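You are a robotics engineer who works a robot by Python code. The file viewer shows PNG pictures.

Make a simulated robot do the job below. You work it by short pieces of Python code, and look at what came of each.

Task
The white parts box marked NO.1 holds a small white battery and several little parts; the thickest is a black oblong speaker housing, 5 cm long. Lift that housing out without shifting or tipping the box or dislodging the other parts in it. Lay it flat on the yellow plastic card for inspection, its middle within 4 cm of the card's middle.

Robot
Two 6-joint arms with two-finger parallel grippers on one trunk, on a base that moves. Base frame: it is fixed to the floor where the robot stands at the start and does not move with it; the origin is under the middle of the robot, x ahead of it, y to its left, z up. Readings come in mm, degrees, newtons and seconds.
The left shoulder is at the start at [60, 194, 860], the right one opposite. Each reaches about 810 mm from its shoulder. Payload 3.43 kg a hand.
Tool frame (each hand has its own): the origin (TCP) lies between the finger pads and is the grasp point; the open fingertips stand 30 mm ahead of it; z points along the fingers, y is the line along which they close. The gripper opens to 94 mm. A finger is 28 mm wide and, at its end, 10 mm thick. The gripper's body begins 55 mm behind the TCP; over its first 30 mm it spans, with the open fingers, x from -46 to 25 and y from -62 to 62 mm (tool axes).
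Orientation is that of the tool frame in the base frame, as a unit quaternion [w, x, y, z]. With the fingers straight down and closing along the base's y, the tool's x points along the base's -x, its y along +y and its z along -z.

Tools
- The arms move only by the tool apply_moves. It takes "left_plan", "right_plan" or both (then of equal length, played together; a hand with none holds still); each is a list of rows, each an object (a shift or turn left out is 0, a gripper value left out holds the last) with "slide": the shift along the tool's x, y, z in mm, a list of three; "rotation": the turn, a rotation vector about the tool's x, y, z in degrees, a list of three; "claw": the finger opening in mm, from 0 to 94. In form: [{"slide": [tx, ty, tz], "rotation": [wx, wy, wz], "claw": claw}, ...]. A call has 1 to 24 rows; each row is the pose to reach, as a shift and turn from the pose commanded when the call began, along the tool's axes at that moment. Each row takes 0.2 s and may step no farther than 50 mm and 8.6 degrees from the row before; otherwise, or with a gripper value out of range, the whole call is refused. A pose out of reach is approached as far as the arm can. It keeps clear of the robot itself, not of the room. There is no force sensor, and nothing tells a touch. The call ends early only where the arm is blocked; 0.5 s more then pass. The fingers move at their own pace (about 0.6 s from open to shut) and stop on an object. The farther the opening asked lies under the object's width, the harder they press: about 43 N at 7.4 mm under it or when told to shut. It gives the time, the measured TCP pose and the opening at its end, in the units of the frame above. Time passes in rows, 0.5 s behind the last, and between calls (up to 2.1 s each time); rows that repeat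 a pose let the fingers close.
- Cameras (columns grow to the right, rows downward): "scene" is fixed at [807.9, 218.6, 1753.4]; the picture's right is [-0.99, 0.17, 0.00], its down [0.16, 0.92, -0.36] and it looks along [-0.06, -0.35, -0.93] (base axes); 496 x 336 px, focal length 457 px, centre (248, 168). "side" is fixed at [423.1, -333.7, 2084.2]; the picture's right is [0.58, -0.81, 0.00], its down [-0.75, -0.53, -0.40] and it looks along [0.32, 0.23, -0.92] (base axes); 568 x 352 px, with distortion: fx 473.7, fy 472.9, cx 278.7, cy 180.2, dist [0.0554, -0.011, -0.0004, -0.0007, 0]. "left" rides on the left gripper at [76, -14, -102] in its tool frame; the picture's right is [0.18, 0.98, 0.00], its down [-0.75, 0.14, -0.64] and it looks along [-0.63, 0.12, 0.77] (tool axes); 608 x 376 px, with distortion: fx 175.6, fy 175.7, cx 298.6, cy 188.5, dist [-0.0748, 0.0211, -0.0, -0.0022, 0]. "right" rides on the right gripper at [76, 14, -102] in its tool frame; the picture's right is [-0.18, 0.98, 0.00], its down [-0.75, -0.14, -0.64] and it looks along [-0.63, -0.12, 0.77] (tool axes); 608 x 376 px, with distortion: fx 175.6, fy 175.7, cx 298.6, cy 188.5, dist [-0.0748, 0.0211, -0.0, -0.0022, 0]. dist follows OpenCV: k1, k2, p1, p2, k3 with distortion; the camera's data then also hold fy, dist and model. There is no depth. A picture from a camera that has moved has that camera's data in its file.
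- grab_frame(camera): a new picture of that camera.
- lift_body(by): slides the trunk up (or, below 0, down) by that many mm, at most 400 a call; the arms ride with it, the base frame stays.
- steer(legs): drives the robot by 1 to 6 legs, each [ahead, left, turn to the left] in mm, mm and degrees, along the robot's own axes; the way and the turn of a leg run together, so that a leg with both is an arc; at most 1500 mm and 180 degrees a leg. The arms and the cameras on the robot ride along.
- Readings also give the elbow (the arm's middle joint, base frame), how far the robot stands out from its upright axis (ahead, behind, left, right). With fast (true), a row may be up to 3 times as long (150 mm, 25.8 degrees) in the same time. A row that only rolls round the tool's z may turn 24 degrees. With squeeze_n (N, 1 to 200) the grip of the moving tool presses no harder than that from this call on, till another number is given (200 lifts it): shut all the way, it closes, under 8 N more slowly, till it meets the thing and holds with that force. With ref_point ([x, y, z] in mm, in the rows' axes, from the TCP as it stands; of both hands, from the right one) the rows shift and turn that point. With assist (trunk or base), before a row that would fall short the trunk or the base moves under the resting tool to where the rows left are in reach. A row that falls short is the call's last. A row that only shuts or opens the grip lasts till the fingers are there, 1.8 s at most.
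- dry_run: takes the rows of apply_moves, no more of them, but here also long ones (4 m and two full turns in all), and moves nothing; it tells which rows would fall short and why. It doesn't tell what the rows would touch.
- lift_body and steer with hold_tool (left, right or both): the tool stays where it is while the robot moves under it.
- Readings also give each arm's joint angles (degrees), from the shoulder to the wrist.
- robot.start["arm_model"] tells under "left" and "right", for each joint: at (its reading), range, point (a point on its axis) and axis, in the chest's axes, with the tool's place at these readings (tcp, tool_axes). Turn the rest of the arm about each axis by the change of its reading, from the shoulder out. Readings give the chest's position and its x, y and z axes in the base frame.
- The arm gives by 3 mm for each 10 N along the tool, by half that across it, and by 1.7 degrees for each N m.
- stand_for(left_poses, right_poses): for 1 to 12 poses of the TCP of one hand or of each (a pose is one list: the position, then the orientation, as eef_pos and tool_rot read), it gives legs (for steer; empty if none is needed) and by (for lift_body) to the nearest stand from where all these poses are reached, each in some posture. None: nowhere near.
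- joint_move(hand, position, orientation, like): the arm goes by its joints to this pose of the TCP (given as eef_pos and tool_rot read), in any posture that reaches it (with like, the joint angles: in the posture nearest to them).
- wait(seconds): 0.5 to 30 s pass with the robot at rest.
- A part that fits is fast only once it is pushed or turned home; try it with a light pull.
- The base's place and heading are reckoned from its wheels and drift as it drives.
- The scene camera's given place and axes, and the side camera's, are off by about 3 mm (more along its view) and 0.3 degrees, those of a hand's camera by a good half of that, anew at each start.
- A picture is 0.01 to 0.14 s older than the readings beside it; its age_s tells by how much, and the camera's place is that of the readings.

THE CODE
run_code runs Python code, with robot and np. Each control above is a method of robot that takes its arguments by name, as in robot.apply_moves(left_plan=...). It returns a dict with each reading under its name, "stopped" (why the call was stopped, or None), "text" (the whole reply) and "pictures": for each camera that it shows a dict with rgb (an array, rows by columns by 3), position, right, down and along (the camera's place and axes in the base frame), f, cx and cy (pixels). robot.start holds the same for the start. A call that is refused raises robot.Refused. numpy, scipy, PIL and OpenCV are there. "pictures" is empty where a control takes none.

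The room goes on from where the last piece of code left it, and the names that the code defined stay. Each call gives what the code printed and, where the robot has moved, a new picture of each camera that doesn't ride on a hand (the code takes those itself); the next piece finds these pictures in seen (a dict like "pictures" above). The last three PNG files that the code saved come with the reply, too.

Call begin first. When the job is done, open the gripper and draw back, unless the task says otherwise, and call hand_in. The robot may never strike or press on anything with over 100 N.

Request:
begin()

```text
The code runs in /workdir/runs/start0.
t: 0.0
left_eef_pos: [445.3, 171.2, 1086.6]
left_tool_rot: [0.001, 0.0, 1.0, -0.001]
left_grip_width: 94.0
left_joint angles: [-23.6, 24.5, 0.0, 46.9, -20.3, 115.2, 15.9]
left_elbow: [209.1, 225.8, 1141.9]
right_eef_pos: [464.3, -270.2, 1036.3]
right_tool_rot: [0.0, 0.001, 1.0, 0.001]
right_grip_width: 94.1
right_joint angles: [-8.3, 20.1, 0.0, 56.9, -20.5, 105.0, 3.3]
right_elbow: [200.8, -273.0, 1139.1]
trunk travel left (down, up): [-289.0, 301.0]
robot x, y, heading: [0.6, -0.7, 0.0]
stands out: [511.0, 303.0, 355.0, 355.0]
chest position: [0.8, 0.1, 859.9]
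chest axes: [[1.0, 0.0, 0.0], [0.0, 1.0, 0.0], [0.0, 0.0, 1.0]]
at 0 s; pictures: scene, side
```

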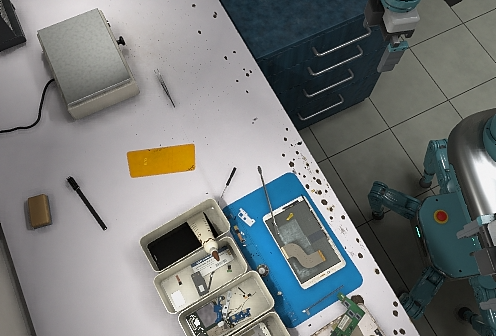

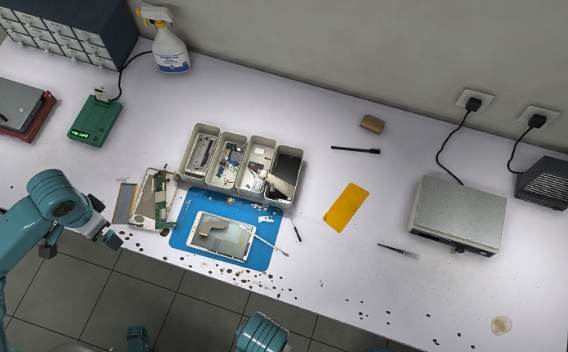

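```python
from PIL import Image
import cv2
print(robot.start.keys())
for k,v in robot.start['pictures'].items():
    print(k,{a:b for a,b in v.items() if a!='rgb'})
print(robot.start['arm_model'])
def up(rgb,name,box=None,s=4):
    im=Image.fromarray(np.asarray(rgb).astype(np.uint8))
    if box: im=im.crop(box)
    im=im.resize((int(im.width*s),int(im.height*s)),Image.BICUBIC); im.save(name)
P=robot.start['pictures']
up(P['scene']['rgb'],'a.png',(110,130,380,336),4)
up(P['side']['rgb'],'b.png',(150,100,400,290),4)
l=robot.grab_frame(camera='left'); r=robot.grab_frame(camera='right')
print(l.keys())
Image.fromarray(np.vstack([l['pictures']['left']['rgb'],r['pictures']['right']['rgb']])).save('c.png')
```

```text
dict_keys(['stopped', 'text', 't', 'left_eef_pos', 'left_tool_rot', 'left_grip_width', 'left_joint angles', 'left_elbow', 'right_eef_pos', 'right_tool_rot', 'right_grip_width', 'right_joint angles', 'right_elbow', 'trunk travel left (down, up)', 'robot x, y, heading', 'stands out', 'chest position', 'chest axes', 'pictures', 'arm_model'])
scene {'position': array([ 807.9,  218.6, 1753.4]), 'right': array([-0.9859,  0.1672,  0.    ]), 'down': array([ 0.1561,  0.9205, -0.3582]), 'along': array([-0.0599, -0.3532, -0.9336]), 'f': 456.6, 'cx': 248.0, 'cy': 168.0, 'age_s': 0.022}
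right {'position': array([ 388.4, -257.5, 1139.3]), 'right': array([0.1827, 0.9831, 0.0015]), 'down': array([ 0.7536, -0.141 ,  0.6421]), 'along': array([ 0.6314, -0.1161, -0.7666]), 'f': 175.6, 'cx': 298.6, 'cy': 188.5, 'fy': 175.7, 'dist': array([-0.0748,  0.0211, -0.    , -0.0022,  0.    ]), 'model': 'radial', 'age_s': 0.02}
left {'position': array([ 368. ,  157.1, 1188. ]), 'right': array([-0.1842,  0.9829, -0.0036]), 'down': array([0.7515, 0.1432, 0.6441]), 'along': array([ 0.6335,  0.1159, -0.765 ]), 'f': 175.6, 'cx': 298.6, 'cy': 188.5, 'fy': 175.7, 'dist': array([-0.0748,  0.0211, -0.    , -0.0022,  0.    ]), 'model': 'radial', 'age_s': 0.021}
side {'position': array([ 423.1, -333.7, 2084.2]), 'right': array([ 0.582 , -0.8132,  0.    ]), 'down': array([-0.7464, -0.5342, -0.3967]), 'along': array([ 0.3226,  0.2309, -0.9179]), 'f': 473.7, 'cx': 278.7, 'cy': 180.2, 'fy': 472.9, 'dist': array([ 0.0554, -0.011 , -0.0004, -0.0007,  0.    ]), 'model': 'radial', 'age_s': 0.039}
{'left': {'at': [-23.61, 24.54, 0.0, 46.92, -20.25, 115.16, 15.91], 'range': [[-129.0, 129.0], [-84.0, 118.0], [0.0, 0.0], [2.0, 147.0], [-164.0, 164.0], [-115.0, 115.0], [-172.0, 172.0]], 'point': [[60.0, 140.8, -146.8], [60.0, 194.4, 0.0], [96.4, 209.3, 87.1], [210.4, 227.0, 281.1], [278.5, 220.2, 349.4], [444.7, 172.8, 431.4], [445.0, 172.7, 361.4]], 'axis': [[0.0, 0.3429, 0.9394], [0.4005, 0.8607, -0.3142], [0.0, 0.0, 0.0], [0.4005, 0.8607, -0.3142], [-0.8688, 0.2477, -0.4288], [0.275, 0.9615, -0.0016], [-0.0035, 0.0027, 1.0]], 'slides': [False, False, False, False, False, False, False], 'tcp': [445.4, 172.3, 226.4], 'tool_axes': [[-1.0, 0.0008, -0.0035], [0.0008, 1.0, -0.0026], [0.0035, -0.0027, -1.0]]}, 'right': {'at': [-8.33, 20.12, 0.0, 56.94, -20.55, 105.0, 3.31], 'range': [[-129.0, 129.0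], [-84.0, 118.0], [0.0, 0.0], [2.0, 147.0], [-164.0, 164.0], [-115.0, 115.0], [-172.0, 172.0]], 'point': [[60.0, -140.8, -146.8], [60.0, -194.4, 0.0], [92.5, -220.7, 85.9], [201.0, -273.5, 276.8], [280.1, -281.2, 331.7], [464.6, -270.5, 381.2], [464.6, -270.5, 311.2]], 'axis': [[0.0, 0.3429, -0.9394], [-0.1448, 0.9295, 0.3393], [0.0, 0.0, 0.0], [-0.1448, 0.9295, 0.3393], [0.9644, 0.0558, 0.2587], [-0.0578, 0.9983, 0.0002], [-0.0002, 0.0002, -1.0]], 'slides': [False, False, False, False, False, False, False], 'tcp': [464.6, -270.5, 176.2], 'tool_axes': [[-1.0, -0.0001, 0.0002], [-0.0001, 1.0, 0.0002], [-0.0002, 0.0002, -1.0]]}}
dict_keys(['stopped', 'text', 'taken', 'pictures'])
at 0 s; pictures: a.png, b.png, c.png
```

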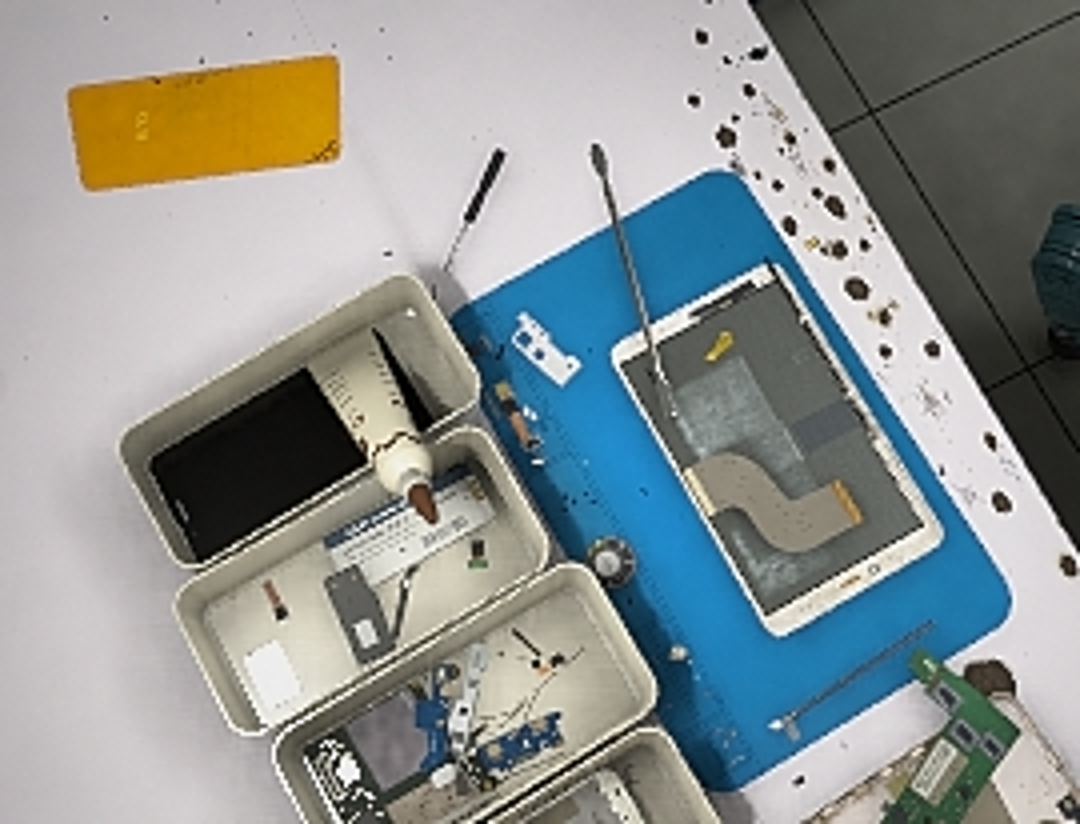

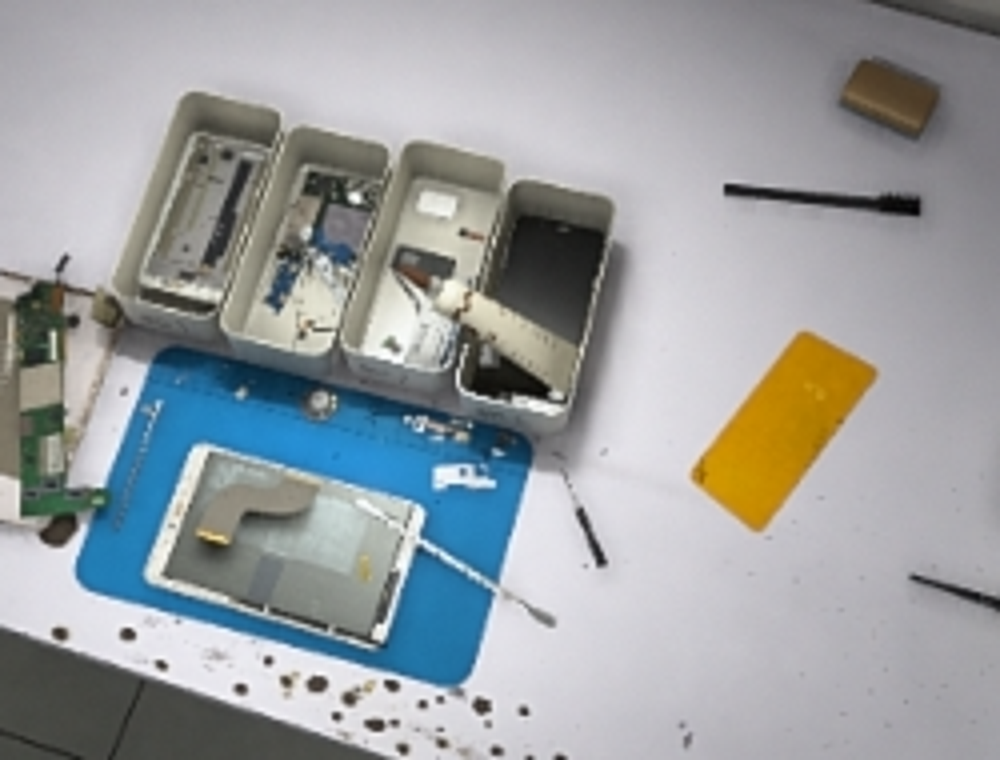

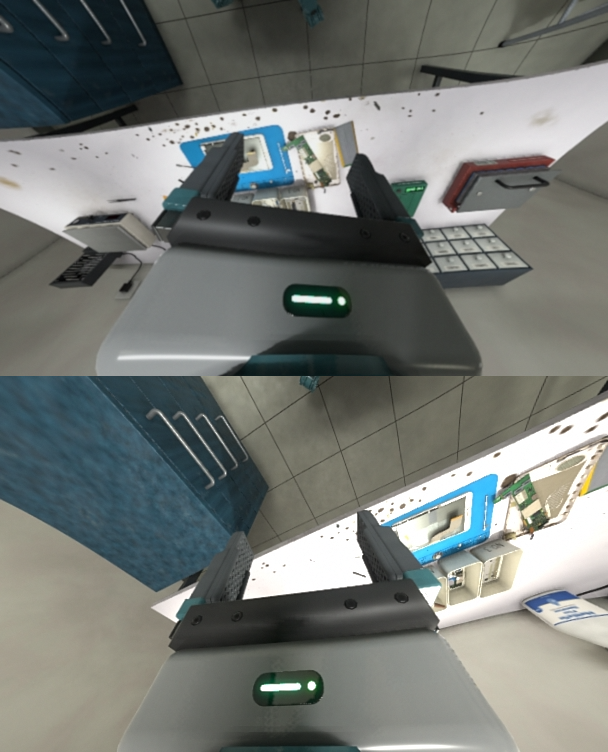

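```python
from scipy.spatial.transform import Rotation as Rot
np.set_printoptions(precision=1,suppress=True)
def KD(c):
    return np.array([[c['f'],0,c['cx']],[0,c.get('fy',c['f']),c['cy']],[0,0,1.]]), np.array(c.get('dist',np.zeros(5)),float)
def CR(c): return np.array([c['right'],c['down'],c['along']]).T
def ray(c,uv):
    K,D=KD(c)
    p=cv2.undistortPointsIter(np.array([[uv]],float),K,D,None,None,(3,100,1e-9))[0,0]
    d=CR(c)@np.array([p[0],p[1],1]); return np.array(c['position'],float),d/np.linalg.norm(d)
def proj(c,X):
    K,D=KD(c); X=np.atleast_2d(np.array(X,float))
    Y=(X-c['position'])@CR(c)
    return cv2.projectPoints(Y,np.zeros(3),np.zeros(3),K,D)[0][:,0]
def onz(c,uv,z):
    o,d=ray(c,uv); return o+d*(z-o[2])/d[2]
def tri(*obs):
    A=np.zeros((3,3));b=np.zeros(3);rs=[]
    for c,uv in obs:
        o,d=ray(c,uv);M=np.eye(3)-np.outer(d,d);A+=M;b+=M@o;rs.append((o,M))
    X=np.linalg.solve(A,b)
    return X,np.array([np.linalg.norm(M@(X-o)) for o,M in rs])
S0=P['scene'];D0=P['side']
sa=lambda u,v:(S0,(110+u/4-.5,130+v/4-.5))
sb=lambda u,v:(D0,(150+u/4-.5,100+v/4-.5))
for n,a,b in [('card',(341,160),(692,474)),('card',(337,55),(760,533)),('card',(68,90),(879,372)),('card',(88,192),(805,331)),
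 ('housing',(358,615),(425,263)),('white',(272,680),(436,203)),('tubetip',(432,520),(396,267)),('tubeneck',(405,465),(455,298)),('flex',(275,598),(472,234)),('camera',(478,555),(390,346)),
 ('rim far-left',(243,733),(410,143)),('rim far right',(176,600),(500,165)),('rim near left',(548,560),(345,350)),('rim near right',(482,428),(448,372)),('mat',(730,172),(465,682)),('mat',(1010,610),(80,582))]:
    print(n,*tri(sa(*a),sb(*b)))
```

```text
card [ 866.8 -175.7  755.6] [0.5 0.5]
card [ 859.2 -241.6  756.1] [2.2 2.2]
card [1019.  -246.1  755. ] [2.6 2.6]
card [1014.6 -181.8  752. ] [0.8 0.8]
housing [889.1  85.  761.7] [1.6 1.6]
white [937.9 110.3 757.4] [2.2 2.2]
tubetip [837.2  63.2 873.8] [3.8 3.8]
tubeneck [850.6  26.2 841. ] [0.6 0.6]
flex [930.5  69.5 763.2] [2.5 2.5]
camera [820.3  65.1 758.8] [3.3 3.3]
rim far-left [947.4 139.  810.6] [2.6 2.6]
rim far right [972.   70.6 813.9] [4. 4.]
rim near left [785.6  78.9 797.6] [1.8 1.8]
rim near right [810.7   5.8 807. ] [0.6 0.6]
mat [ 644.4 -130.7  755.3] [0.2 0.2]
mat [544.1 139.2 747.4] [1.5 1.5]
at 0 s; pictures: none, as the robot has not moved
```

```python
for uv in [(219,0),(300,135),(420,336)]: print('edge',onz(S0,uv,754))
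for uv in [(0,210),(240,316),(370,350)]: print('edge side',onz(D0,uv,754))
print('cab floor',[onz(S0,uv,0) for uv in [(299,130),(368,98)]])
print('wheels',[onz(S0,uv,50) for uv in [(378,212),(410,303),(427,182)]])
up(S0['rgb'],'a.png',None,2.5); up(D0['rgb'],'b.png',None,2.5)
up(l['pictures']['left']['rgb'],'c.png',None,2.3)
q=[0,0,1,0]
for hand in ['left_poses','right_poses']:
    print(robot.stand_for(**{hand:[[889,85,790,*q],[889,85,950,*q],[940,-211,790,*q],[940,-211,950,*q]]})['text'])
```

```text
edge [ 739.7 -657.   754. ]
edge [ 605.9 -222.6  754. ]
edge [457.2 264.1 754. ]
edge side [338.6 608.3 754. ]
edge side [ 503.  -147.6  754. ]
edge side [ 634.2 -478.   754. ]
cab floor [array([ 452.8, -579. ,    0. ]), array([ 123.6, -680.1,    0. ])]
wheels [array([ 235.1, -163. ,   50. ]), array([212.2, 183. ,  50. ]), array([  11.5, -249.2,   50. ])]
legs: [[300.0, -75.0, 0.0], [0.0, 0.0, -60.0]]
by: 200.0
legs: [[300.0, 0.0, 0.0], [0.0, 0.0, 60.0]]
by: 200.0
at 0 s; pictures: scene, side, a.png, b.png, c.png
```

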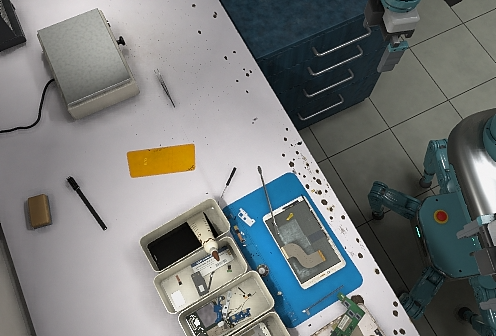

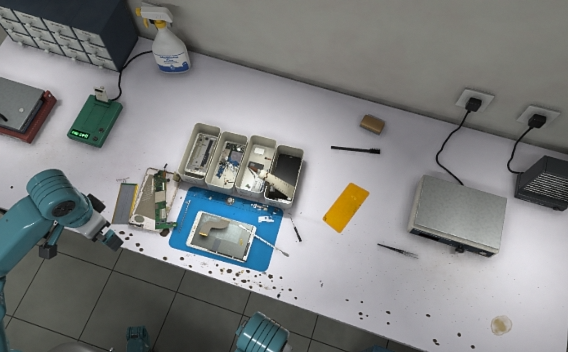

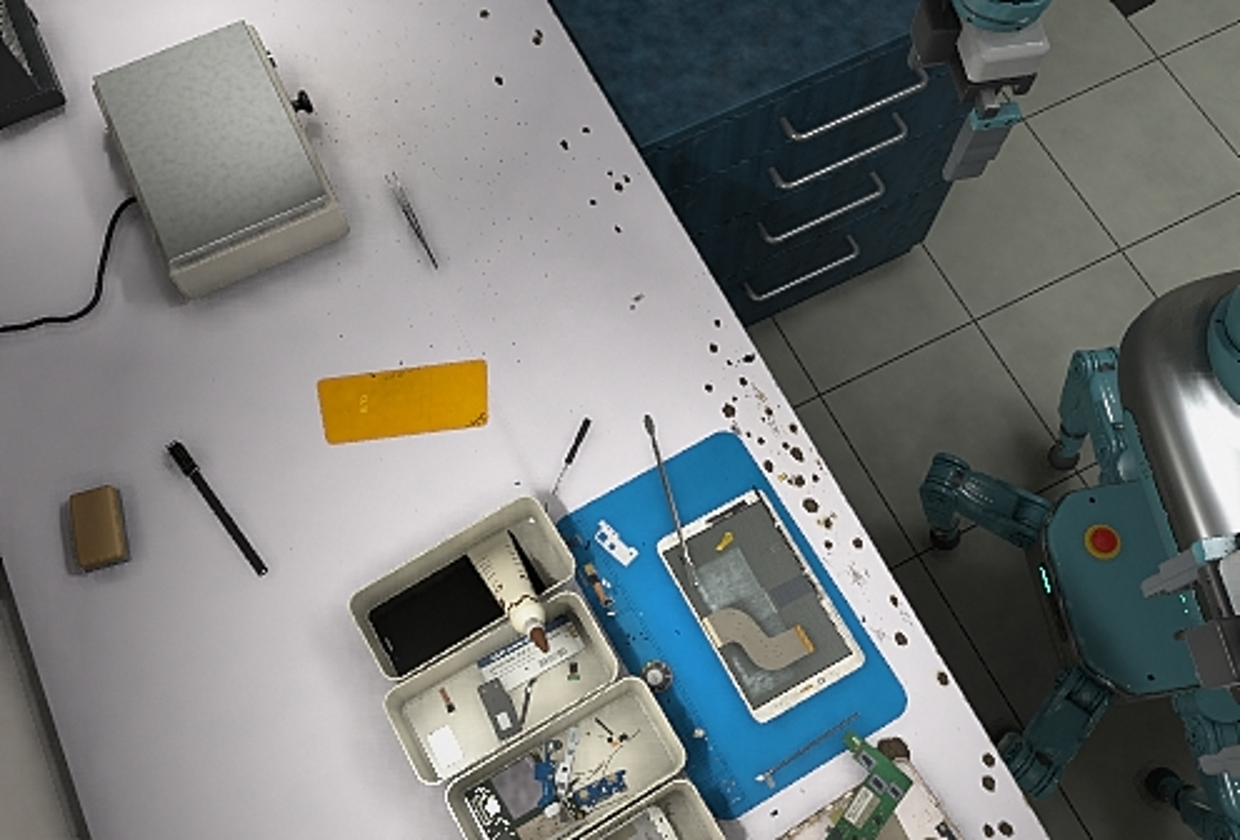

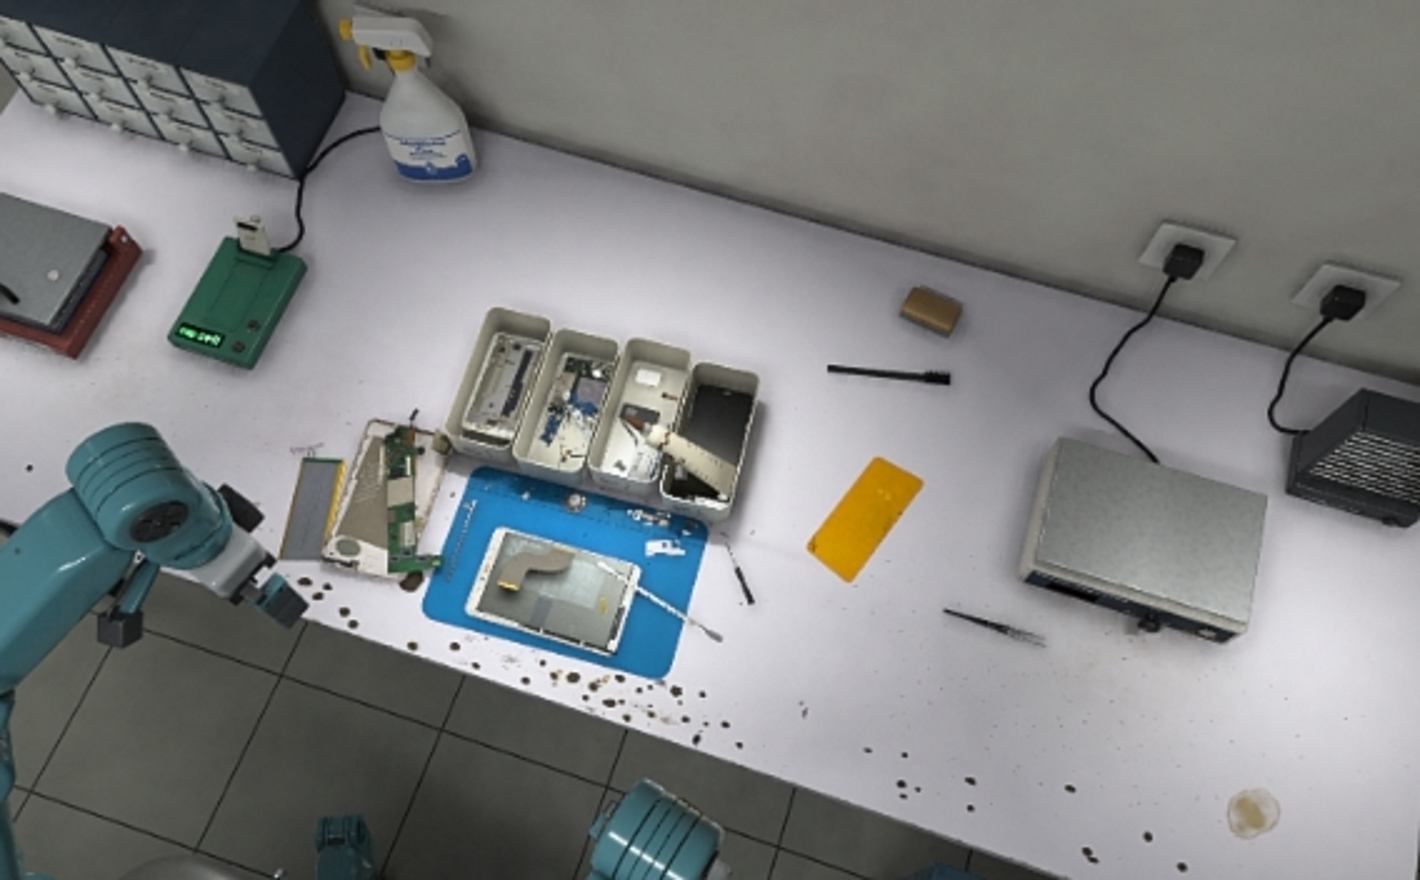

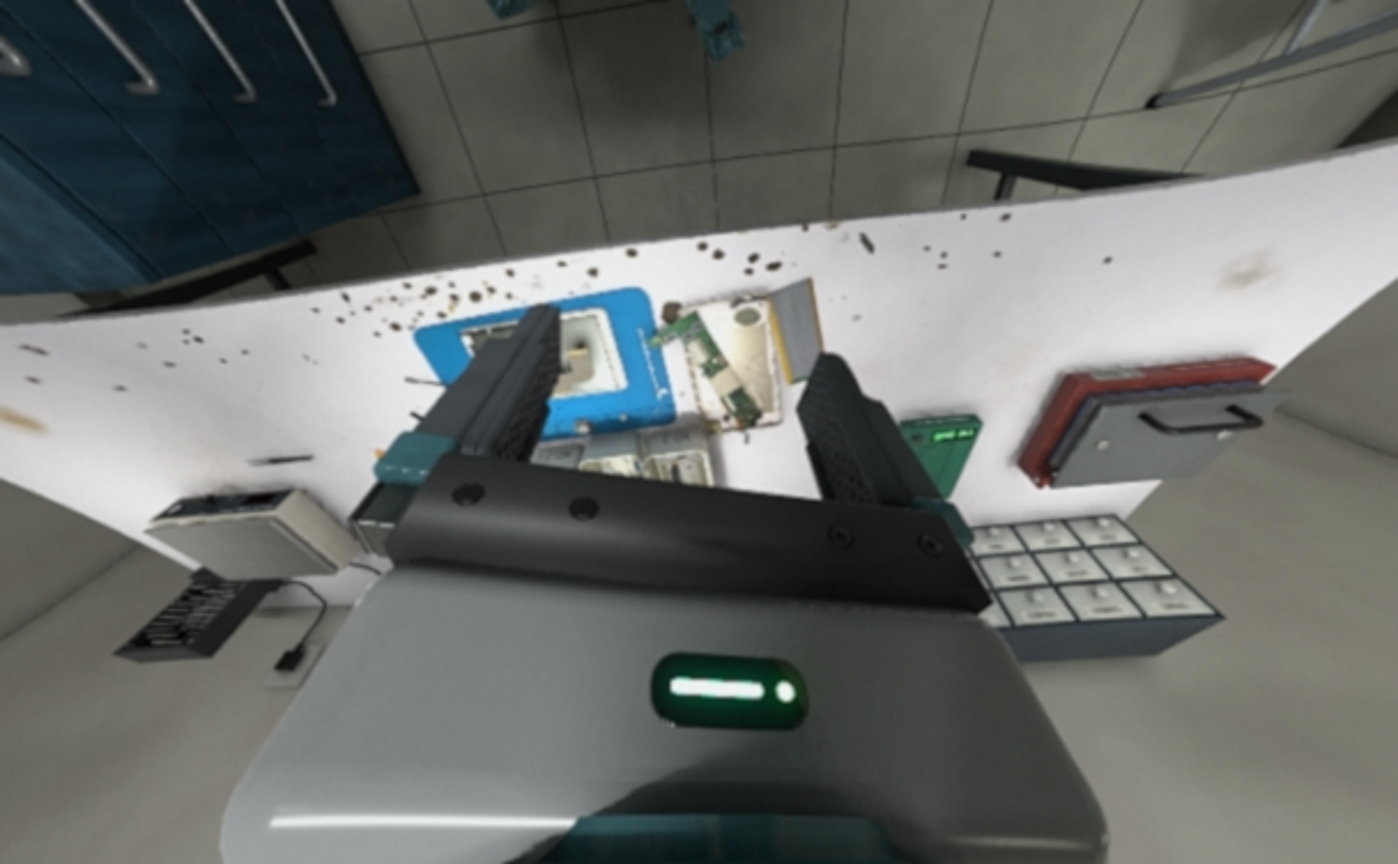

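```python
r=robot.lift_body(by=200); print(r['text'])
r=robot.steer(legs=[[0,0,17],[200,-130,0]]); print(r['text'])
```

```text
t: 2.6
left_eef_pos: [445.0, 171.5, 1286.0]
left_tool_rot: [0.001, 0.0, 1.0, -0.001]
left_grip_width: 94.0
left_joint angles: [-23.5, 24.4, 0.0, 47.6, -20.2, 114.7, 16.0]
left_elbow: [211.0, 228.6, 1344.6]
right_eef_pos: [463.5, -269.4, 1235.9]
right_tool_rot: [0.0, 0.001, 1.0, 0.001]
right_grip_width: 94.1
right_joint angles: [-8.3, 20.1, 0.0, 57.4, -20.5, 104.7, 3.4]
right_elbow: [199.3, -273.6, 1336.6]
trunk travel left (down, up): [-489.0, 101.0]
robot x, y, heading: [0.6, -0.7, 0.0]
stands out: [510.0, 303.0, 355.0, 355.0]
chest position: [-1.0, -0.3, 1062.2]
chest axes: [[1.0, 0.0, 0.0006], [0.0, 1.0, -0.0001], [-0.0006, 0.0001, 1.0]]
t: 8.6
left_eef_pos: [609.0, 225.8, 1288.0]
left_tool_rot: [0.003, -0.145, 0.989, -0.002]
left_grip_width: 94.0
left_joint angles: [-23.6, 24.6, 0.0, 46.7, -20.3, 115.2, 15.8]
left_elbow: [371.0, 211.2, 1343.7]
right_eef_pos: [754.8, -192.7, 1236.7]
right_tool_rot: [0.001, -0.146, 0.989, 0.0]
right_grip_width: 94.1
right_joint angles: [-8.3, 20.2, 0.0, 56.9, -20.6, 105.0, 3.3]
right_elbow: [504.2, -272.8, 1337.5]
trunk travel left (down, up): [-490.0, 100.0]
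robot x, y, heading: [232.1, -64.3, 16.5]
stands out: [509.0, 308.0, 355.0, 355.0]
chest position: [232.7, -66.5, 1060.1]
chest axes: [[0.9578, 0.2873, 0.0013], [-0.2873, 0.9579, -0.0001], [-0.0013, -0.0002, 1.0]]
at 9 s; pictures: scene, side
```

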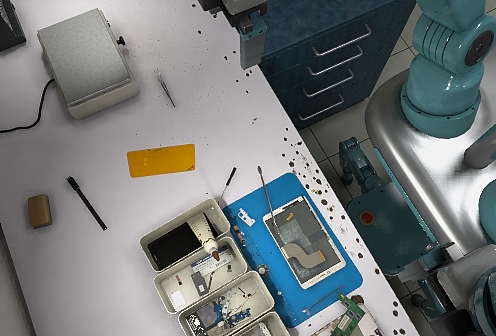

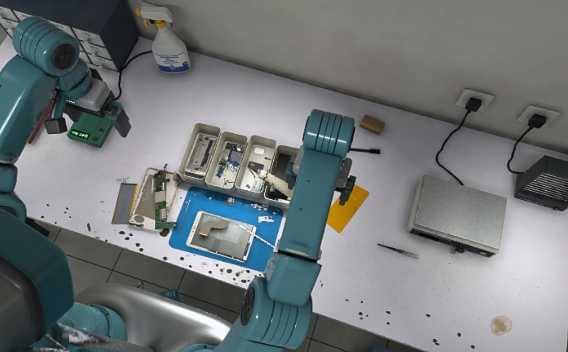

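```python
last=r
def q2R(q): return Rot.from_quat([q[1],q[2],q[3],q[0]])
def R2q(R):
    x,y,z,w=R.as_quat(); return [w,x,y,z]
def pose(h='right'): return np.array(last[h+'_eef_pos'],float),q2R(last[h+'_tool_rot'])
def down(yaw): return Rot.from_euler('z',yaw,degrees=True)*q2R([0,0,1,0])
def rows_to(p,R,step=30,astep=6,claw=None,h='right'):
    p0,R0=pose(h); d=R0.inv().apply(np.array(p,float)-p0); w=(R0.inv()*R).as_rotvec(degrees=True)
    n=int(max(1,np.ceil(np.linalg.norm(d)/step),np.ceil(np.linalg.norm(w)/astep)))
    rows=[]
    for i in range(1,n+1):
        row={'slide':(d*i/n).tolist(),'rotation':(w*i/n).tolist()}
        if claw is not None: row['claw']=claw
        rows.append(row)
    return rows
def go(p,R=None,step=30,astep=6,claw=None,h='right',**kw):
    global last
    if R is None: R=pose(h)[1]
    for it in range(8):
        rows=rows_to(p,R,step,astep,claw,h)
        last=robot.apply_moves(**{h+'_plan':rows[:24]},**kw)
        if last['stopped']: print('STOPPED',last['stopped']); break
        if len(rows)<=24: break
    p1,R1=pose(h)
    print('at',p1,'err',p1-np.array(p),'ang %.1f'%np.degrees((R1.inv()*R).magnitude()),'grip',last[h+'_grip_width'],'j',last[h+'_joint angles'])
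    return not last['stopped']
def dry(p,R,h='right'):
    print(robot.dry_run(**{h+'_plan':rows_to(p,R,60,10,None,h)[-24:]})['text'])
shots={}
def snap(n,cam='right'):
    shots[n]=robot.grab_frame(camera=cam)['pictures'][cam]; return shots[n]
TH=np.radians(17); en=np.array([np.cos(TH),np.sin(TH),0]); el=np.array([-np.sin(TH),np.cos(TH),0]); ez=np.array([0,0,1.])
def W(n,l,z): return en*n+el*l+ez*z
def NL(X): X=np.array(X); return np.array([X@en,X@el,X@ez])
print(NL([889,85,762]),NL([837,63,874]),NL([785.6,78.9,800]))
dry(W(740,-170,950),down(17))
go(W(740,-170,950),down(17))
c=snap('v1'); up(c['rgb'],'a.png',None,2.3)
```

```text
[ 875.  -178.6  762. ] [ 818.8 -184.5  874. ] [ 774.3 -154.2  800. ]
every row is in reach
at [757.   54.8 950.2] err [-0.4  1.   0.2] ang 0.2 grip 94.1 j [-21.0, 49.8, 0.0, 78.0, -21.4, 61.4, 32.9]
at 12 s; pictures: scene, side, a.png
```

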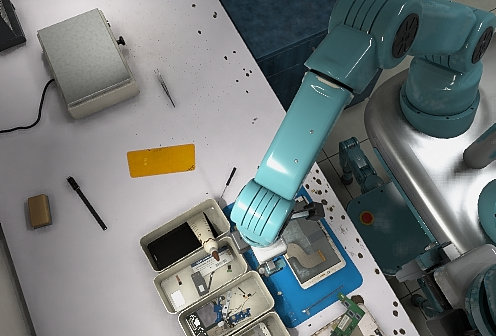

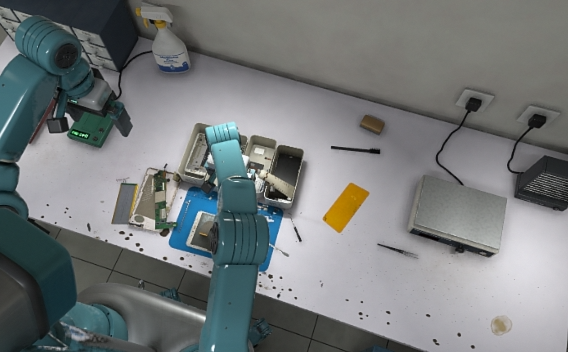

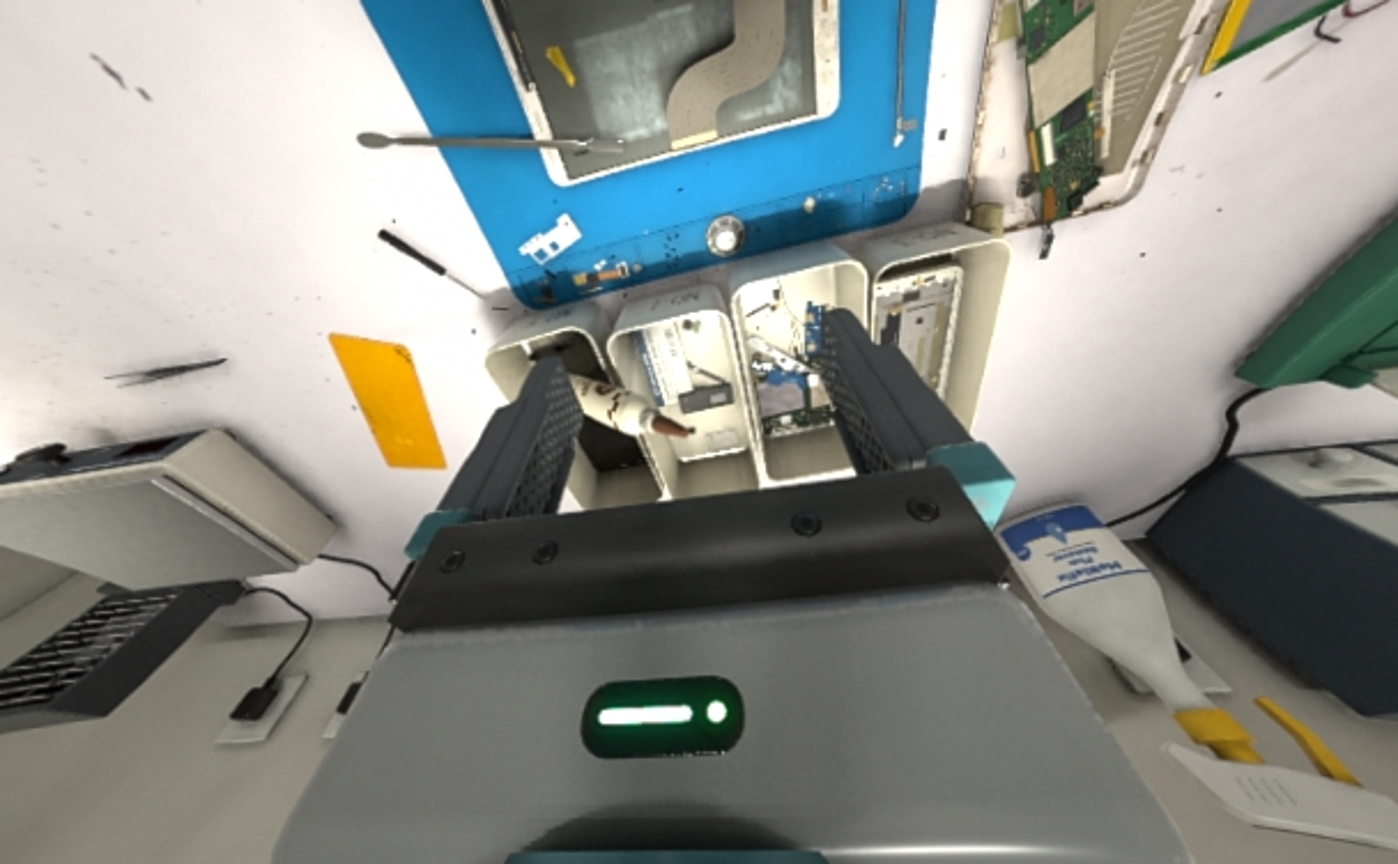

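```python
go(W(705,-185,840),down(17))
c=snap('v2'); up(c['rgb'][::-1,::-1],'a.png',(200,110,420,300),5)
go(W(705,-185,950))
go(W(860,-175,940))
c=snap('v3'); up(c['rgb'],'b.png',(200,30,420,230),5)
```

```text
at [730.1  28.6 839.2] err [ 1.8 -0.6 -0.8] ang 0.2 grip 94.1 j [-16.2, 55.0, 0.0, 92.6, -29.4, 42.1, 39.4]
at [728.9  30.5 950.6] err [0.6 1.3 0.6] ang 0.1 grip 94.1 j [-20.8, 43.5, 0.0, 89.6, -22.6, 56.5, 34.5]
at [856.5  76.4 940.1] err [-17.1  -7.7   0.1] ang 0.0 grip 94.1 j [-16.5, 78.2, 0.0, 19.5, -19.2, 88.4, 17.6]
at 17 s; pictures: scene, side, a.png, b.png
```

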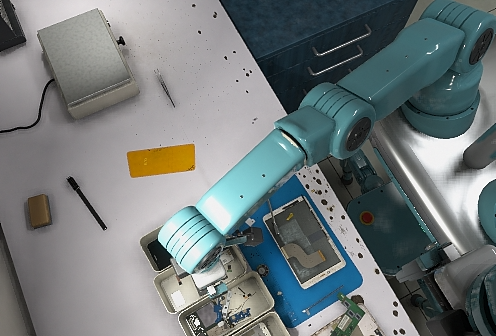

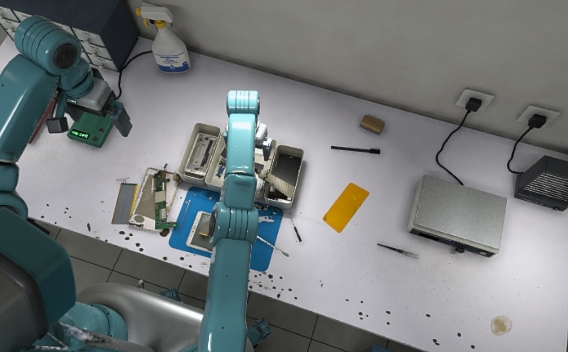

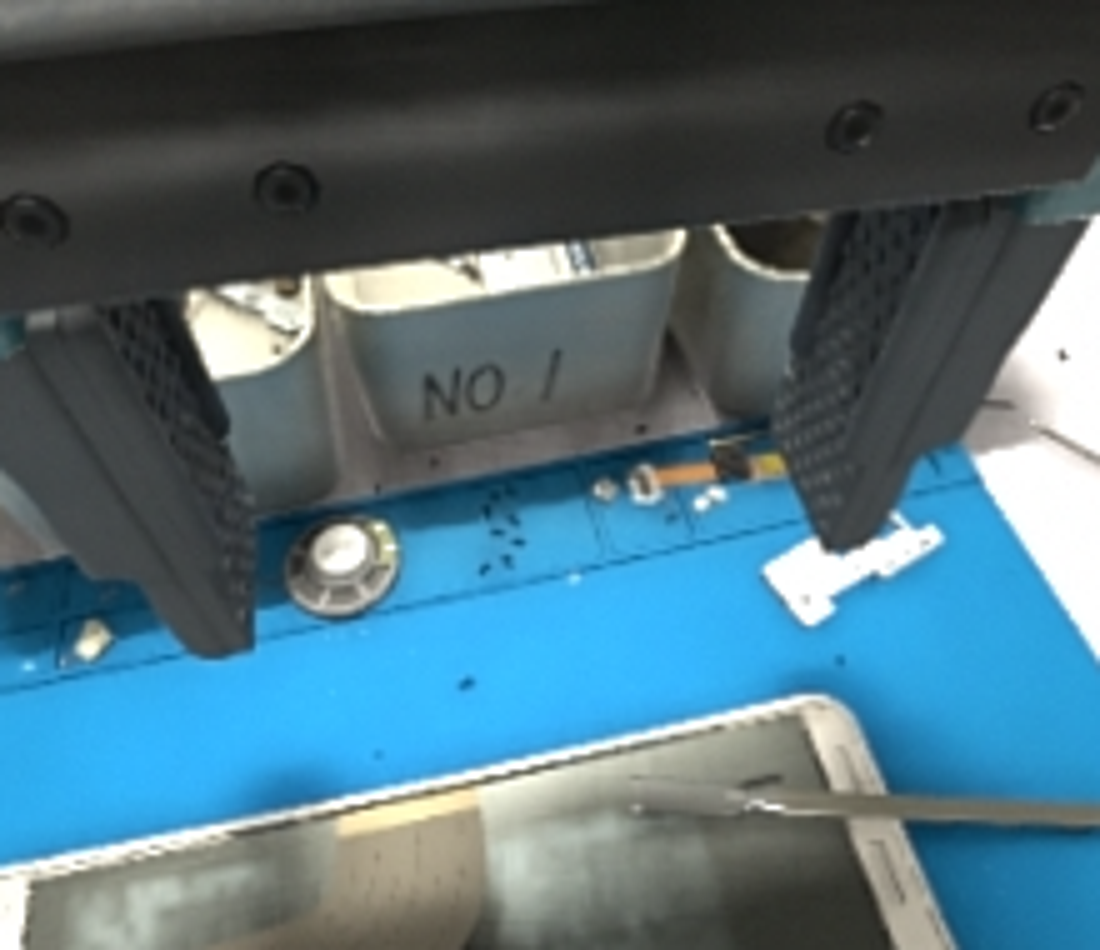

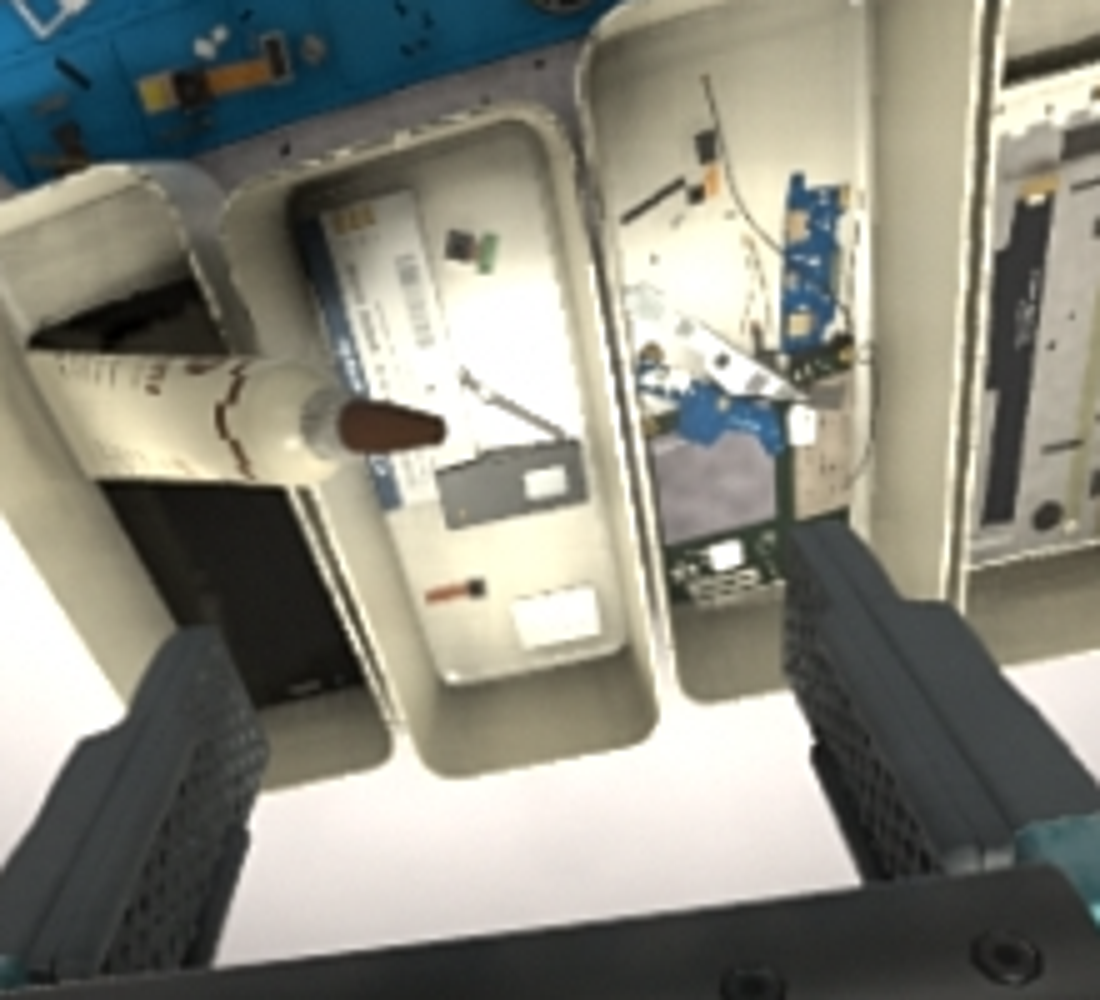

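```python
s=seen['scene']; d=seen['side']
for z in [750,850,920]:
    print(z,[NL(onz(s,uv,z)) for uv in [(366,112),(400,180),(450,255)]],[NL(onz(d,uv,z)) for uv in [(100,286),(160,297),(215,315)]])
print(last['text'])
up(s['rgb'],'a.png',(300,30,496,336),4); up(d['rgb'],'b.png',(0,220,300,352),4)
```

```text
750 [array([ 337. , -373.2,  750. ]), array([ 360.7, -185.8,  750. ]), array([359.5,   9.9, 750. ])] [array([392.4, 108.3, 750. ]), array([416.4, -61. , 750. ]), array([ 419.3, -222.4,  750. ])]
850 [array([ 386.8, -338.7,  850. ]), array([ 408.2, -170. ,  850. ]), array([407. ,   6.2, 850. ])] [array([386.,  67., 850.]), array([408.2, -89.6, 850. ]), array([ 410.9, -238.9,  850. ])]
920 [array([ 421.6, -314.6,  920. ]), array([ 441.3, -159. ,  920. ]), array([440.3,   3.7, 920. ])] [array([381.5,  38.1, 920. ]), array([ 402.5, -109.7,  920. ]), array([ 405. , -250.5,  920. ])]
t: 16.6
left_eef_pos: [611.3, 227.4, 1287.7]
left_tool_rot: [0.002, -0.144, 0.99, -0.002]
left_grip_width: 94.0
left_joint angles: [-23.6, 24.6, 0.0, 46.7, -20.3, 115.2, 15.9]
left_elbow: [371.1, 211.1, 1341.2]
right_eef_pos: [856.5, 76.4, 940.1]
right_tool_rot: [0.0, -0.15, 0.989, -0.001]
right_grip_width: 94.1
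right_joint angles: [-16.5, 78.2, 0.0, 19.5, -19.2, 88.4, 17.6]
right_elbow: [621.9, -74.4, 1120.4]
right hand out of reach, approached as far as the arm can: row 6 (row 6: the arm is stretched; short by 19.0 mm and 0.0 degrees)
right joints allow a turn about the tool's z of: [150.0, -190.0]
trunk travel left (down, up): [-490.0, 100.0]
robot x, y, heading: [232.4, -64.4, 16.5]
stands out: [684.0, 308.0, 355.0, 355.0]
chest position: [235.1, -66.6, 1060.6]
chest axes: [[0.9578, 0.2873, 0.0001], [-0.2873, 0.9578, -0.0001], [-0.0001, 0.0001, 1.0]]
at 17 s; pictures: a.png, b.png
```

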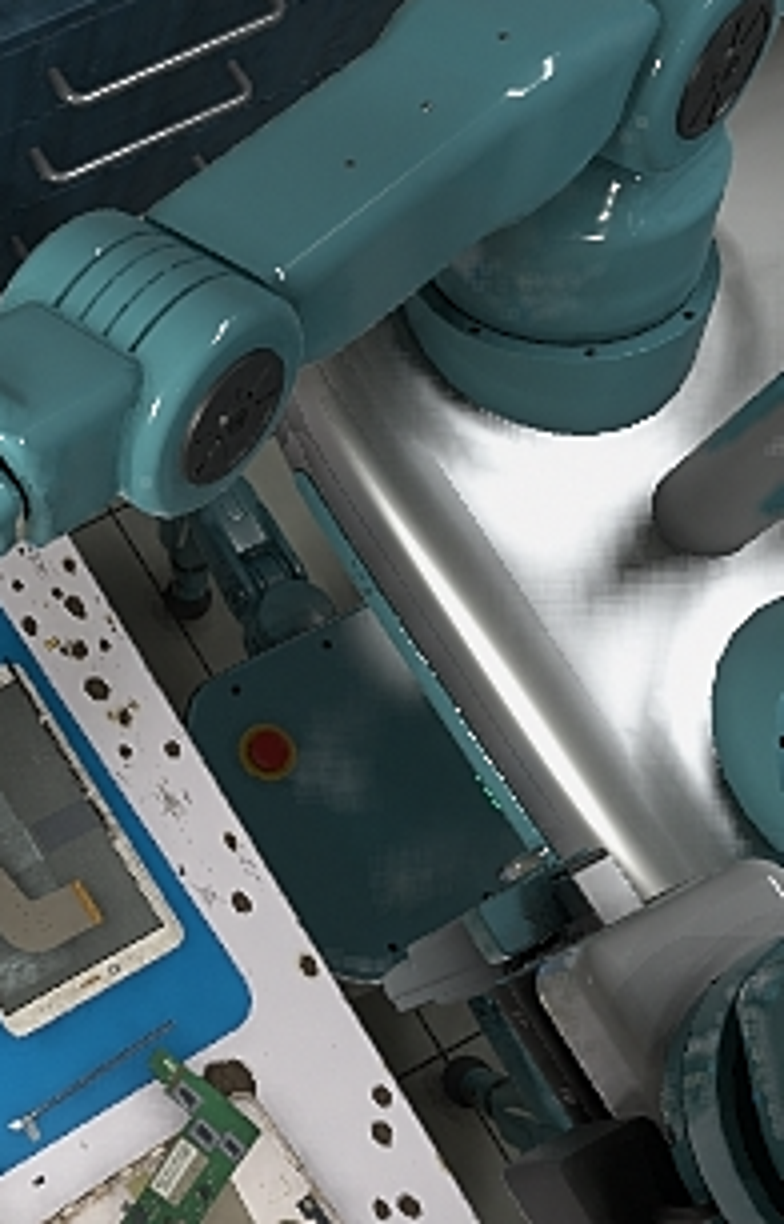

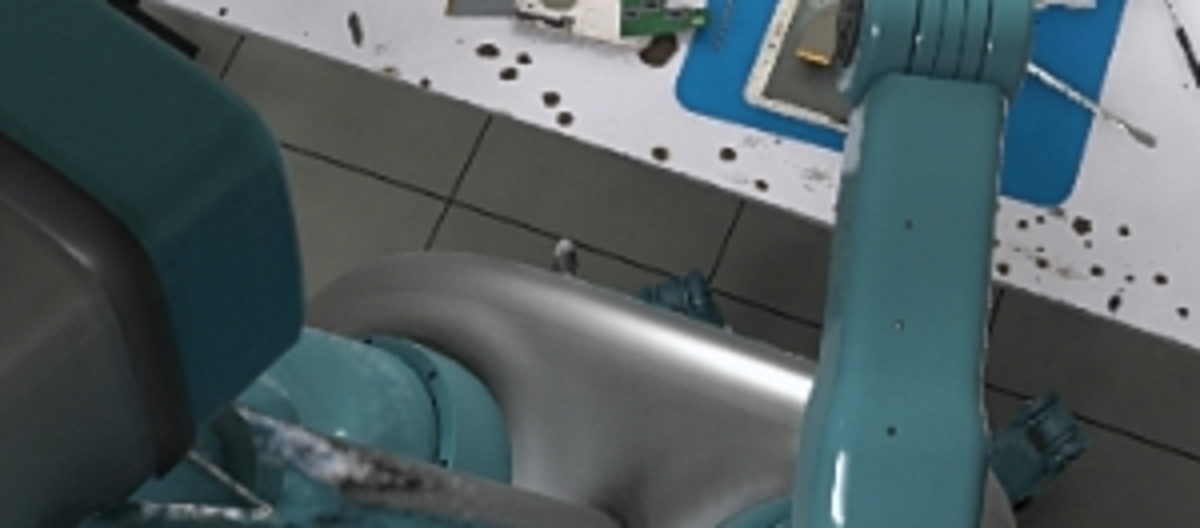

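```python
X,e=tri((s,(428,247)),(d,(141.3,281.5))); print('knob',NL(X),e)
print('edge',[NL(onz(d,uv,754)) for uv in [(208.75,275.5),(106,246),(299,306)]],[NL(onz(s,uv,754)) for uv in [(317,164),(385,275),(418,334)]])
v3=lambda u,v:(shots['v3'],(200+u/5-.5,30+v/5-.5))
v1=lambda u,v:(shots['v1'],(u/2.3-.5,v/2.3-.5))
X,e=tri(v3(443,430),v1(694,431)); print('tip',NL(X),e)
X,e=tri(v3(443,430),v1(694,431),sa(432,520),sb(396,267)); print('tip',NL(X),e)
X,e=tri(v3(545,482),v1(717,397)); print('window',NL(X),e)
X,e=tri(v3(545,482),v1(717,397),sa(367,633)); print('window',NL(X),e)
for uv in [(437,470),(447,528),(587,500),(580,440),(465,375),(565,435),(470,590),(430,597),(390,508)]:
    print(uv,NL(onz(*v3(*uv),761)))
```

```text
knob [430.9 -25.2 838.9] [1.4 1.4]
edge [array([ 512.9, -166.6,  754. ]), array([499.5, 143.4, 754. ]), array([ 513.8, -431.9,  754. ])] [array([ 515. , -306.3,  754. ]), array([511.7, -17.5, 754. ]), array([515.9, 113.8, 754. ])]
tip [ 818.2 -183.4  861.4] [2.8 2.8]
tip [ 819.  -183.7  864.2] [2.7 4.2 5.7 4.1]
window [ 874.4 -168.4  748.2] [0.3 0.3]
window [ 875.7 -169.4  746.4] [1.  1.3 2.1]
(437, 470) [ 859.5 -202.2  761. ]
(447, 528) [ 879.3 -203.2  761. ]
(587, 500) [ 878.  -155.8  761. ]
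(580, 440) [ 858.2 -155.6  761. ]
(465, 375) [ 832.6 -187.4  761. ]
(565, 435) [ 855.8 -160.1  761. ]
(470, 590) [ 903.1 -200.2  761. ]
(430, 597) [ 903.2 -214.6  761. ]
(390, 508) [ 869.1 -220.3  761. ]
at 17 s; pictures: none, as the robot has not moved
```

```python
go(W(780,-240,960))
last=robot.steer(legs=[[0,70,0],[60,0,0]]); print(last['text'])
print(NL(last['right_eef_pos']),NL(last['chest position']))
for yaw in [107,-73]:
  for p in [W(875,-180,940),W(875,-180,785),W(837,-477,785),W(837,-477,900)]:
    print(yaw,NL(p),robot.stand_for(right_poses=[[*p,*R2q(down(yaw))]])['text'].replace('\n',' '))
```

```text
at [813.8  -4.  960.9] err [-2.3 -2.5  0.9] ang 0.0 grip 94.1 j [-12.9, 49.8, 0.0, 70.2, -21.4, 66.2, 22.3]
t: 21.2
left_eef_pos: [650.9, 310.8, 1287.0]
left_tool_rot: [0.002, -0.143, 0.99, -0.002]
left_grip_width: 94.0
left_joint angles: [-23.6, 24.6, 0.0, 46.7, -20.3, 115.3, 15.9]
left_elbow: [410.2, 295.5, 1340.8]
right_eef_pos: [853.0, 78.8, 960.5]
right_tool_rot: [0.0, -0.147, 0.989, 0.0]
right_grip_width: 94.1
right_joint angles: [-12.9, 49.9, 0.0, 70.0, -21.4, 66.3, 22.2]
right_elbow: [633.0, -82.0, 1248.9]
trunk travel left (down, up): [-490.0, 100.0]
robot x, y, heading: [271.3, 16.6, 16.2]
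stands out: [622.0, 308.0, 356.0, 355.0]
chest position: [272.6, 18.5, 1060.1]
chest axes: [[0.9592, 0.2828, -0.0002], [-0.2828, 0.9592, -0.0004], [0.0, 0.0004, 1.0]]
[ 838.8 -174.   960.5] [ 266.1  -62.  1060.1]
107 [ 875. -180.  940.] legs: [[75.0, 75.0, 0.0]] by: 0.0
107 [ 875. -180.  785.] legs: [[75.0, 75.0, 0.0]] by: 0.0
107 [ 837. -477.  785.] legs: [[75.0, -75.0, 0.0]] by: 0.0
107 [ 837. -477.  900.] legs: [[75.0, -75.0, 0.0]] by: 0.0
-73 [ 875. -180.  940.] legs: [[75.0, 75.0, 0.0]] by: 0.0
-73 [ 875. -180.  785.] legs: [[75.0, 75.0, 0.0]] by: 0.0
-73 [ 837. -477.  785.] legs: [[75.0, -75.0, 0.0]] by: 0.0
-73 [ 837. -477.  900.] legs: [[75.0, -75.0, 0.0]] by: 0.0
at 21 s; pictures: scene, side
```

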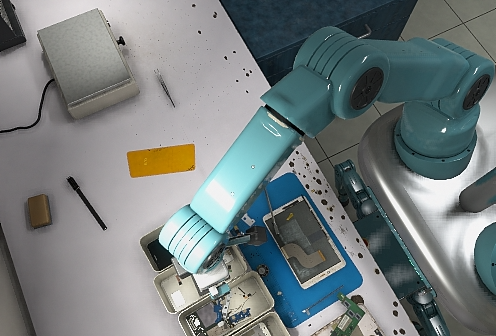

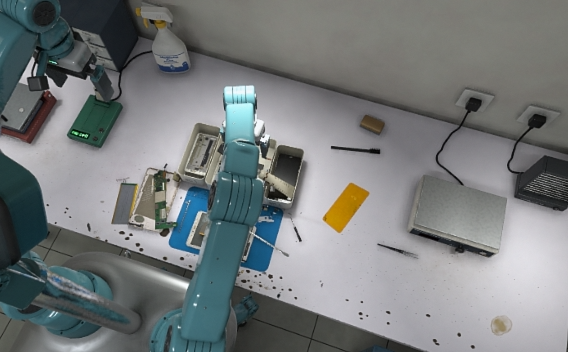

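```python
for p,y in [(W(885,-180,925),17),(W(885,-180,925),-73),(W(900,-180,800),-73),(W(837,-477,790),-73)]: dry(p,down(y))
go(W(885,-180,930),down(17))
c=snap('w1'); up(c['rgb'],'a.png',(200,0,420,200),5)
go(W(870,-200,930),down(-73))
c=snap('w2'); up(c['rgb'],'b.png',(190,0,430,200),5)
```

```text
every row is in reach
every row is in reach
every row is in reach
every row is in reach
at [900.   86.2 930.8] err [ 1.  -0.4  0.8] ang 0.1 grip 94.1 j [-10.4, 61.8, 0.0, 51.0, -20.7, 72.2, 17.2]
at [891.3  63.5 930. ] err [0.8 0.4 0. ] ang 0.2 grip 94.1 j [-8.8, 56.8, 0.0, 60.2, -21.5, 67.7, 107.2]
at 26 s; pictures: scene, side, a.png, b.png
```

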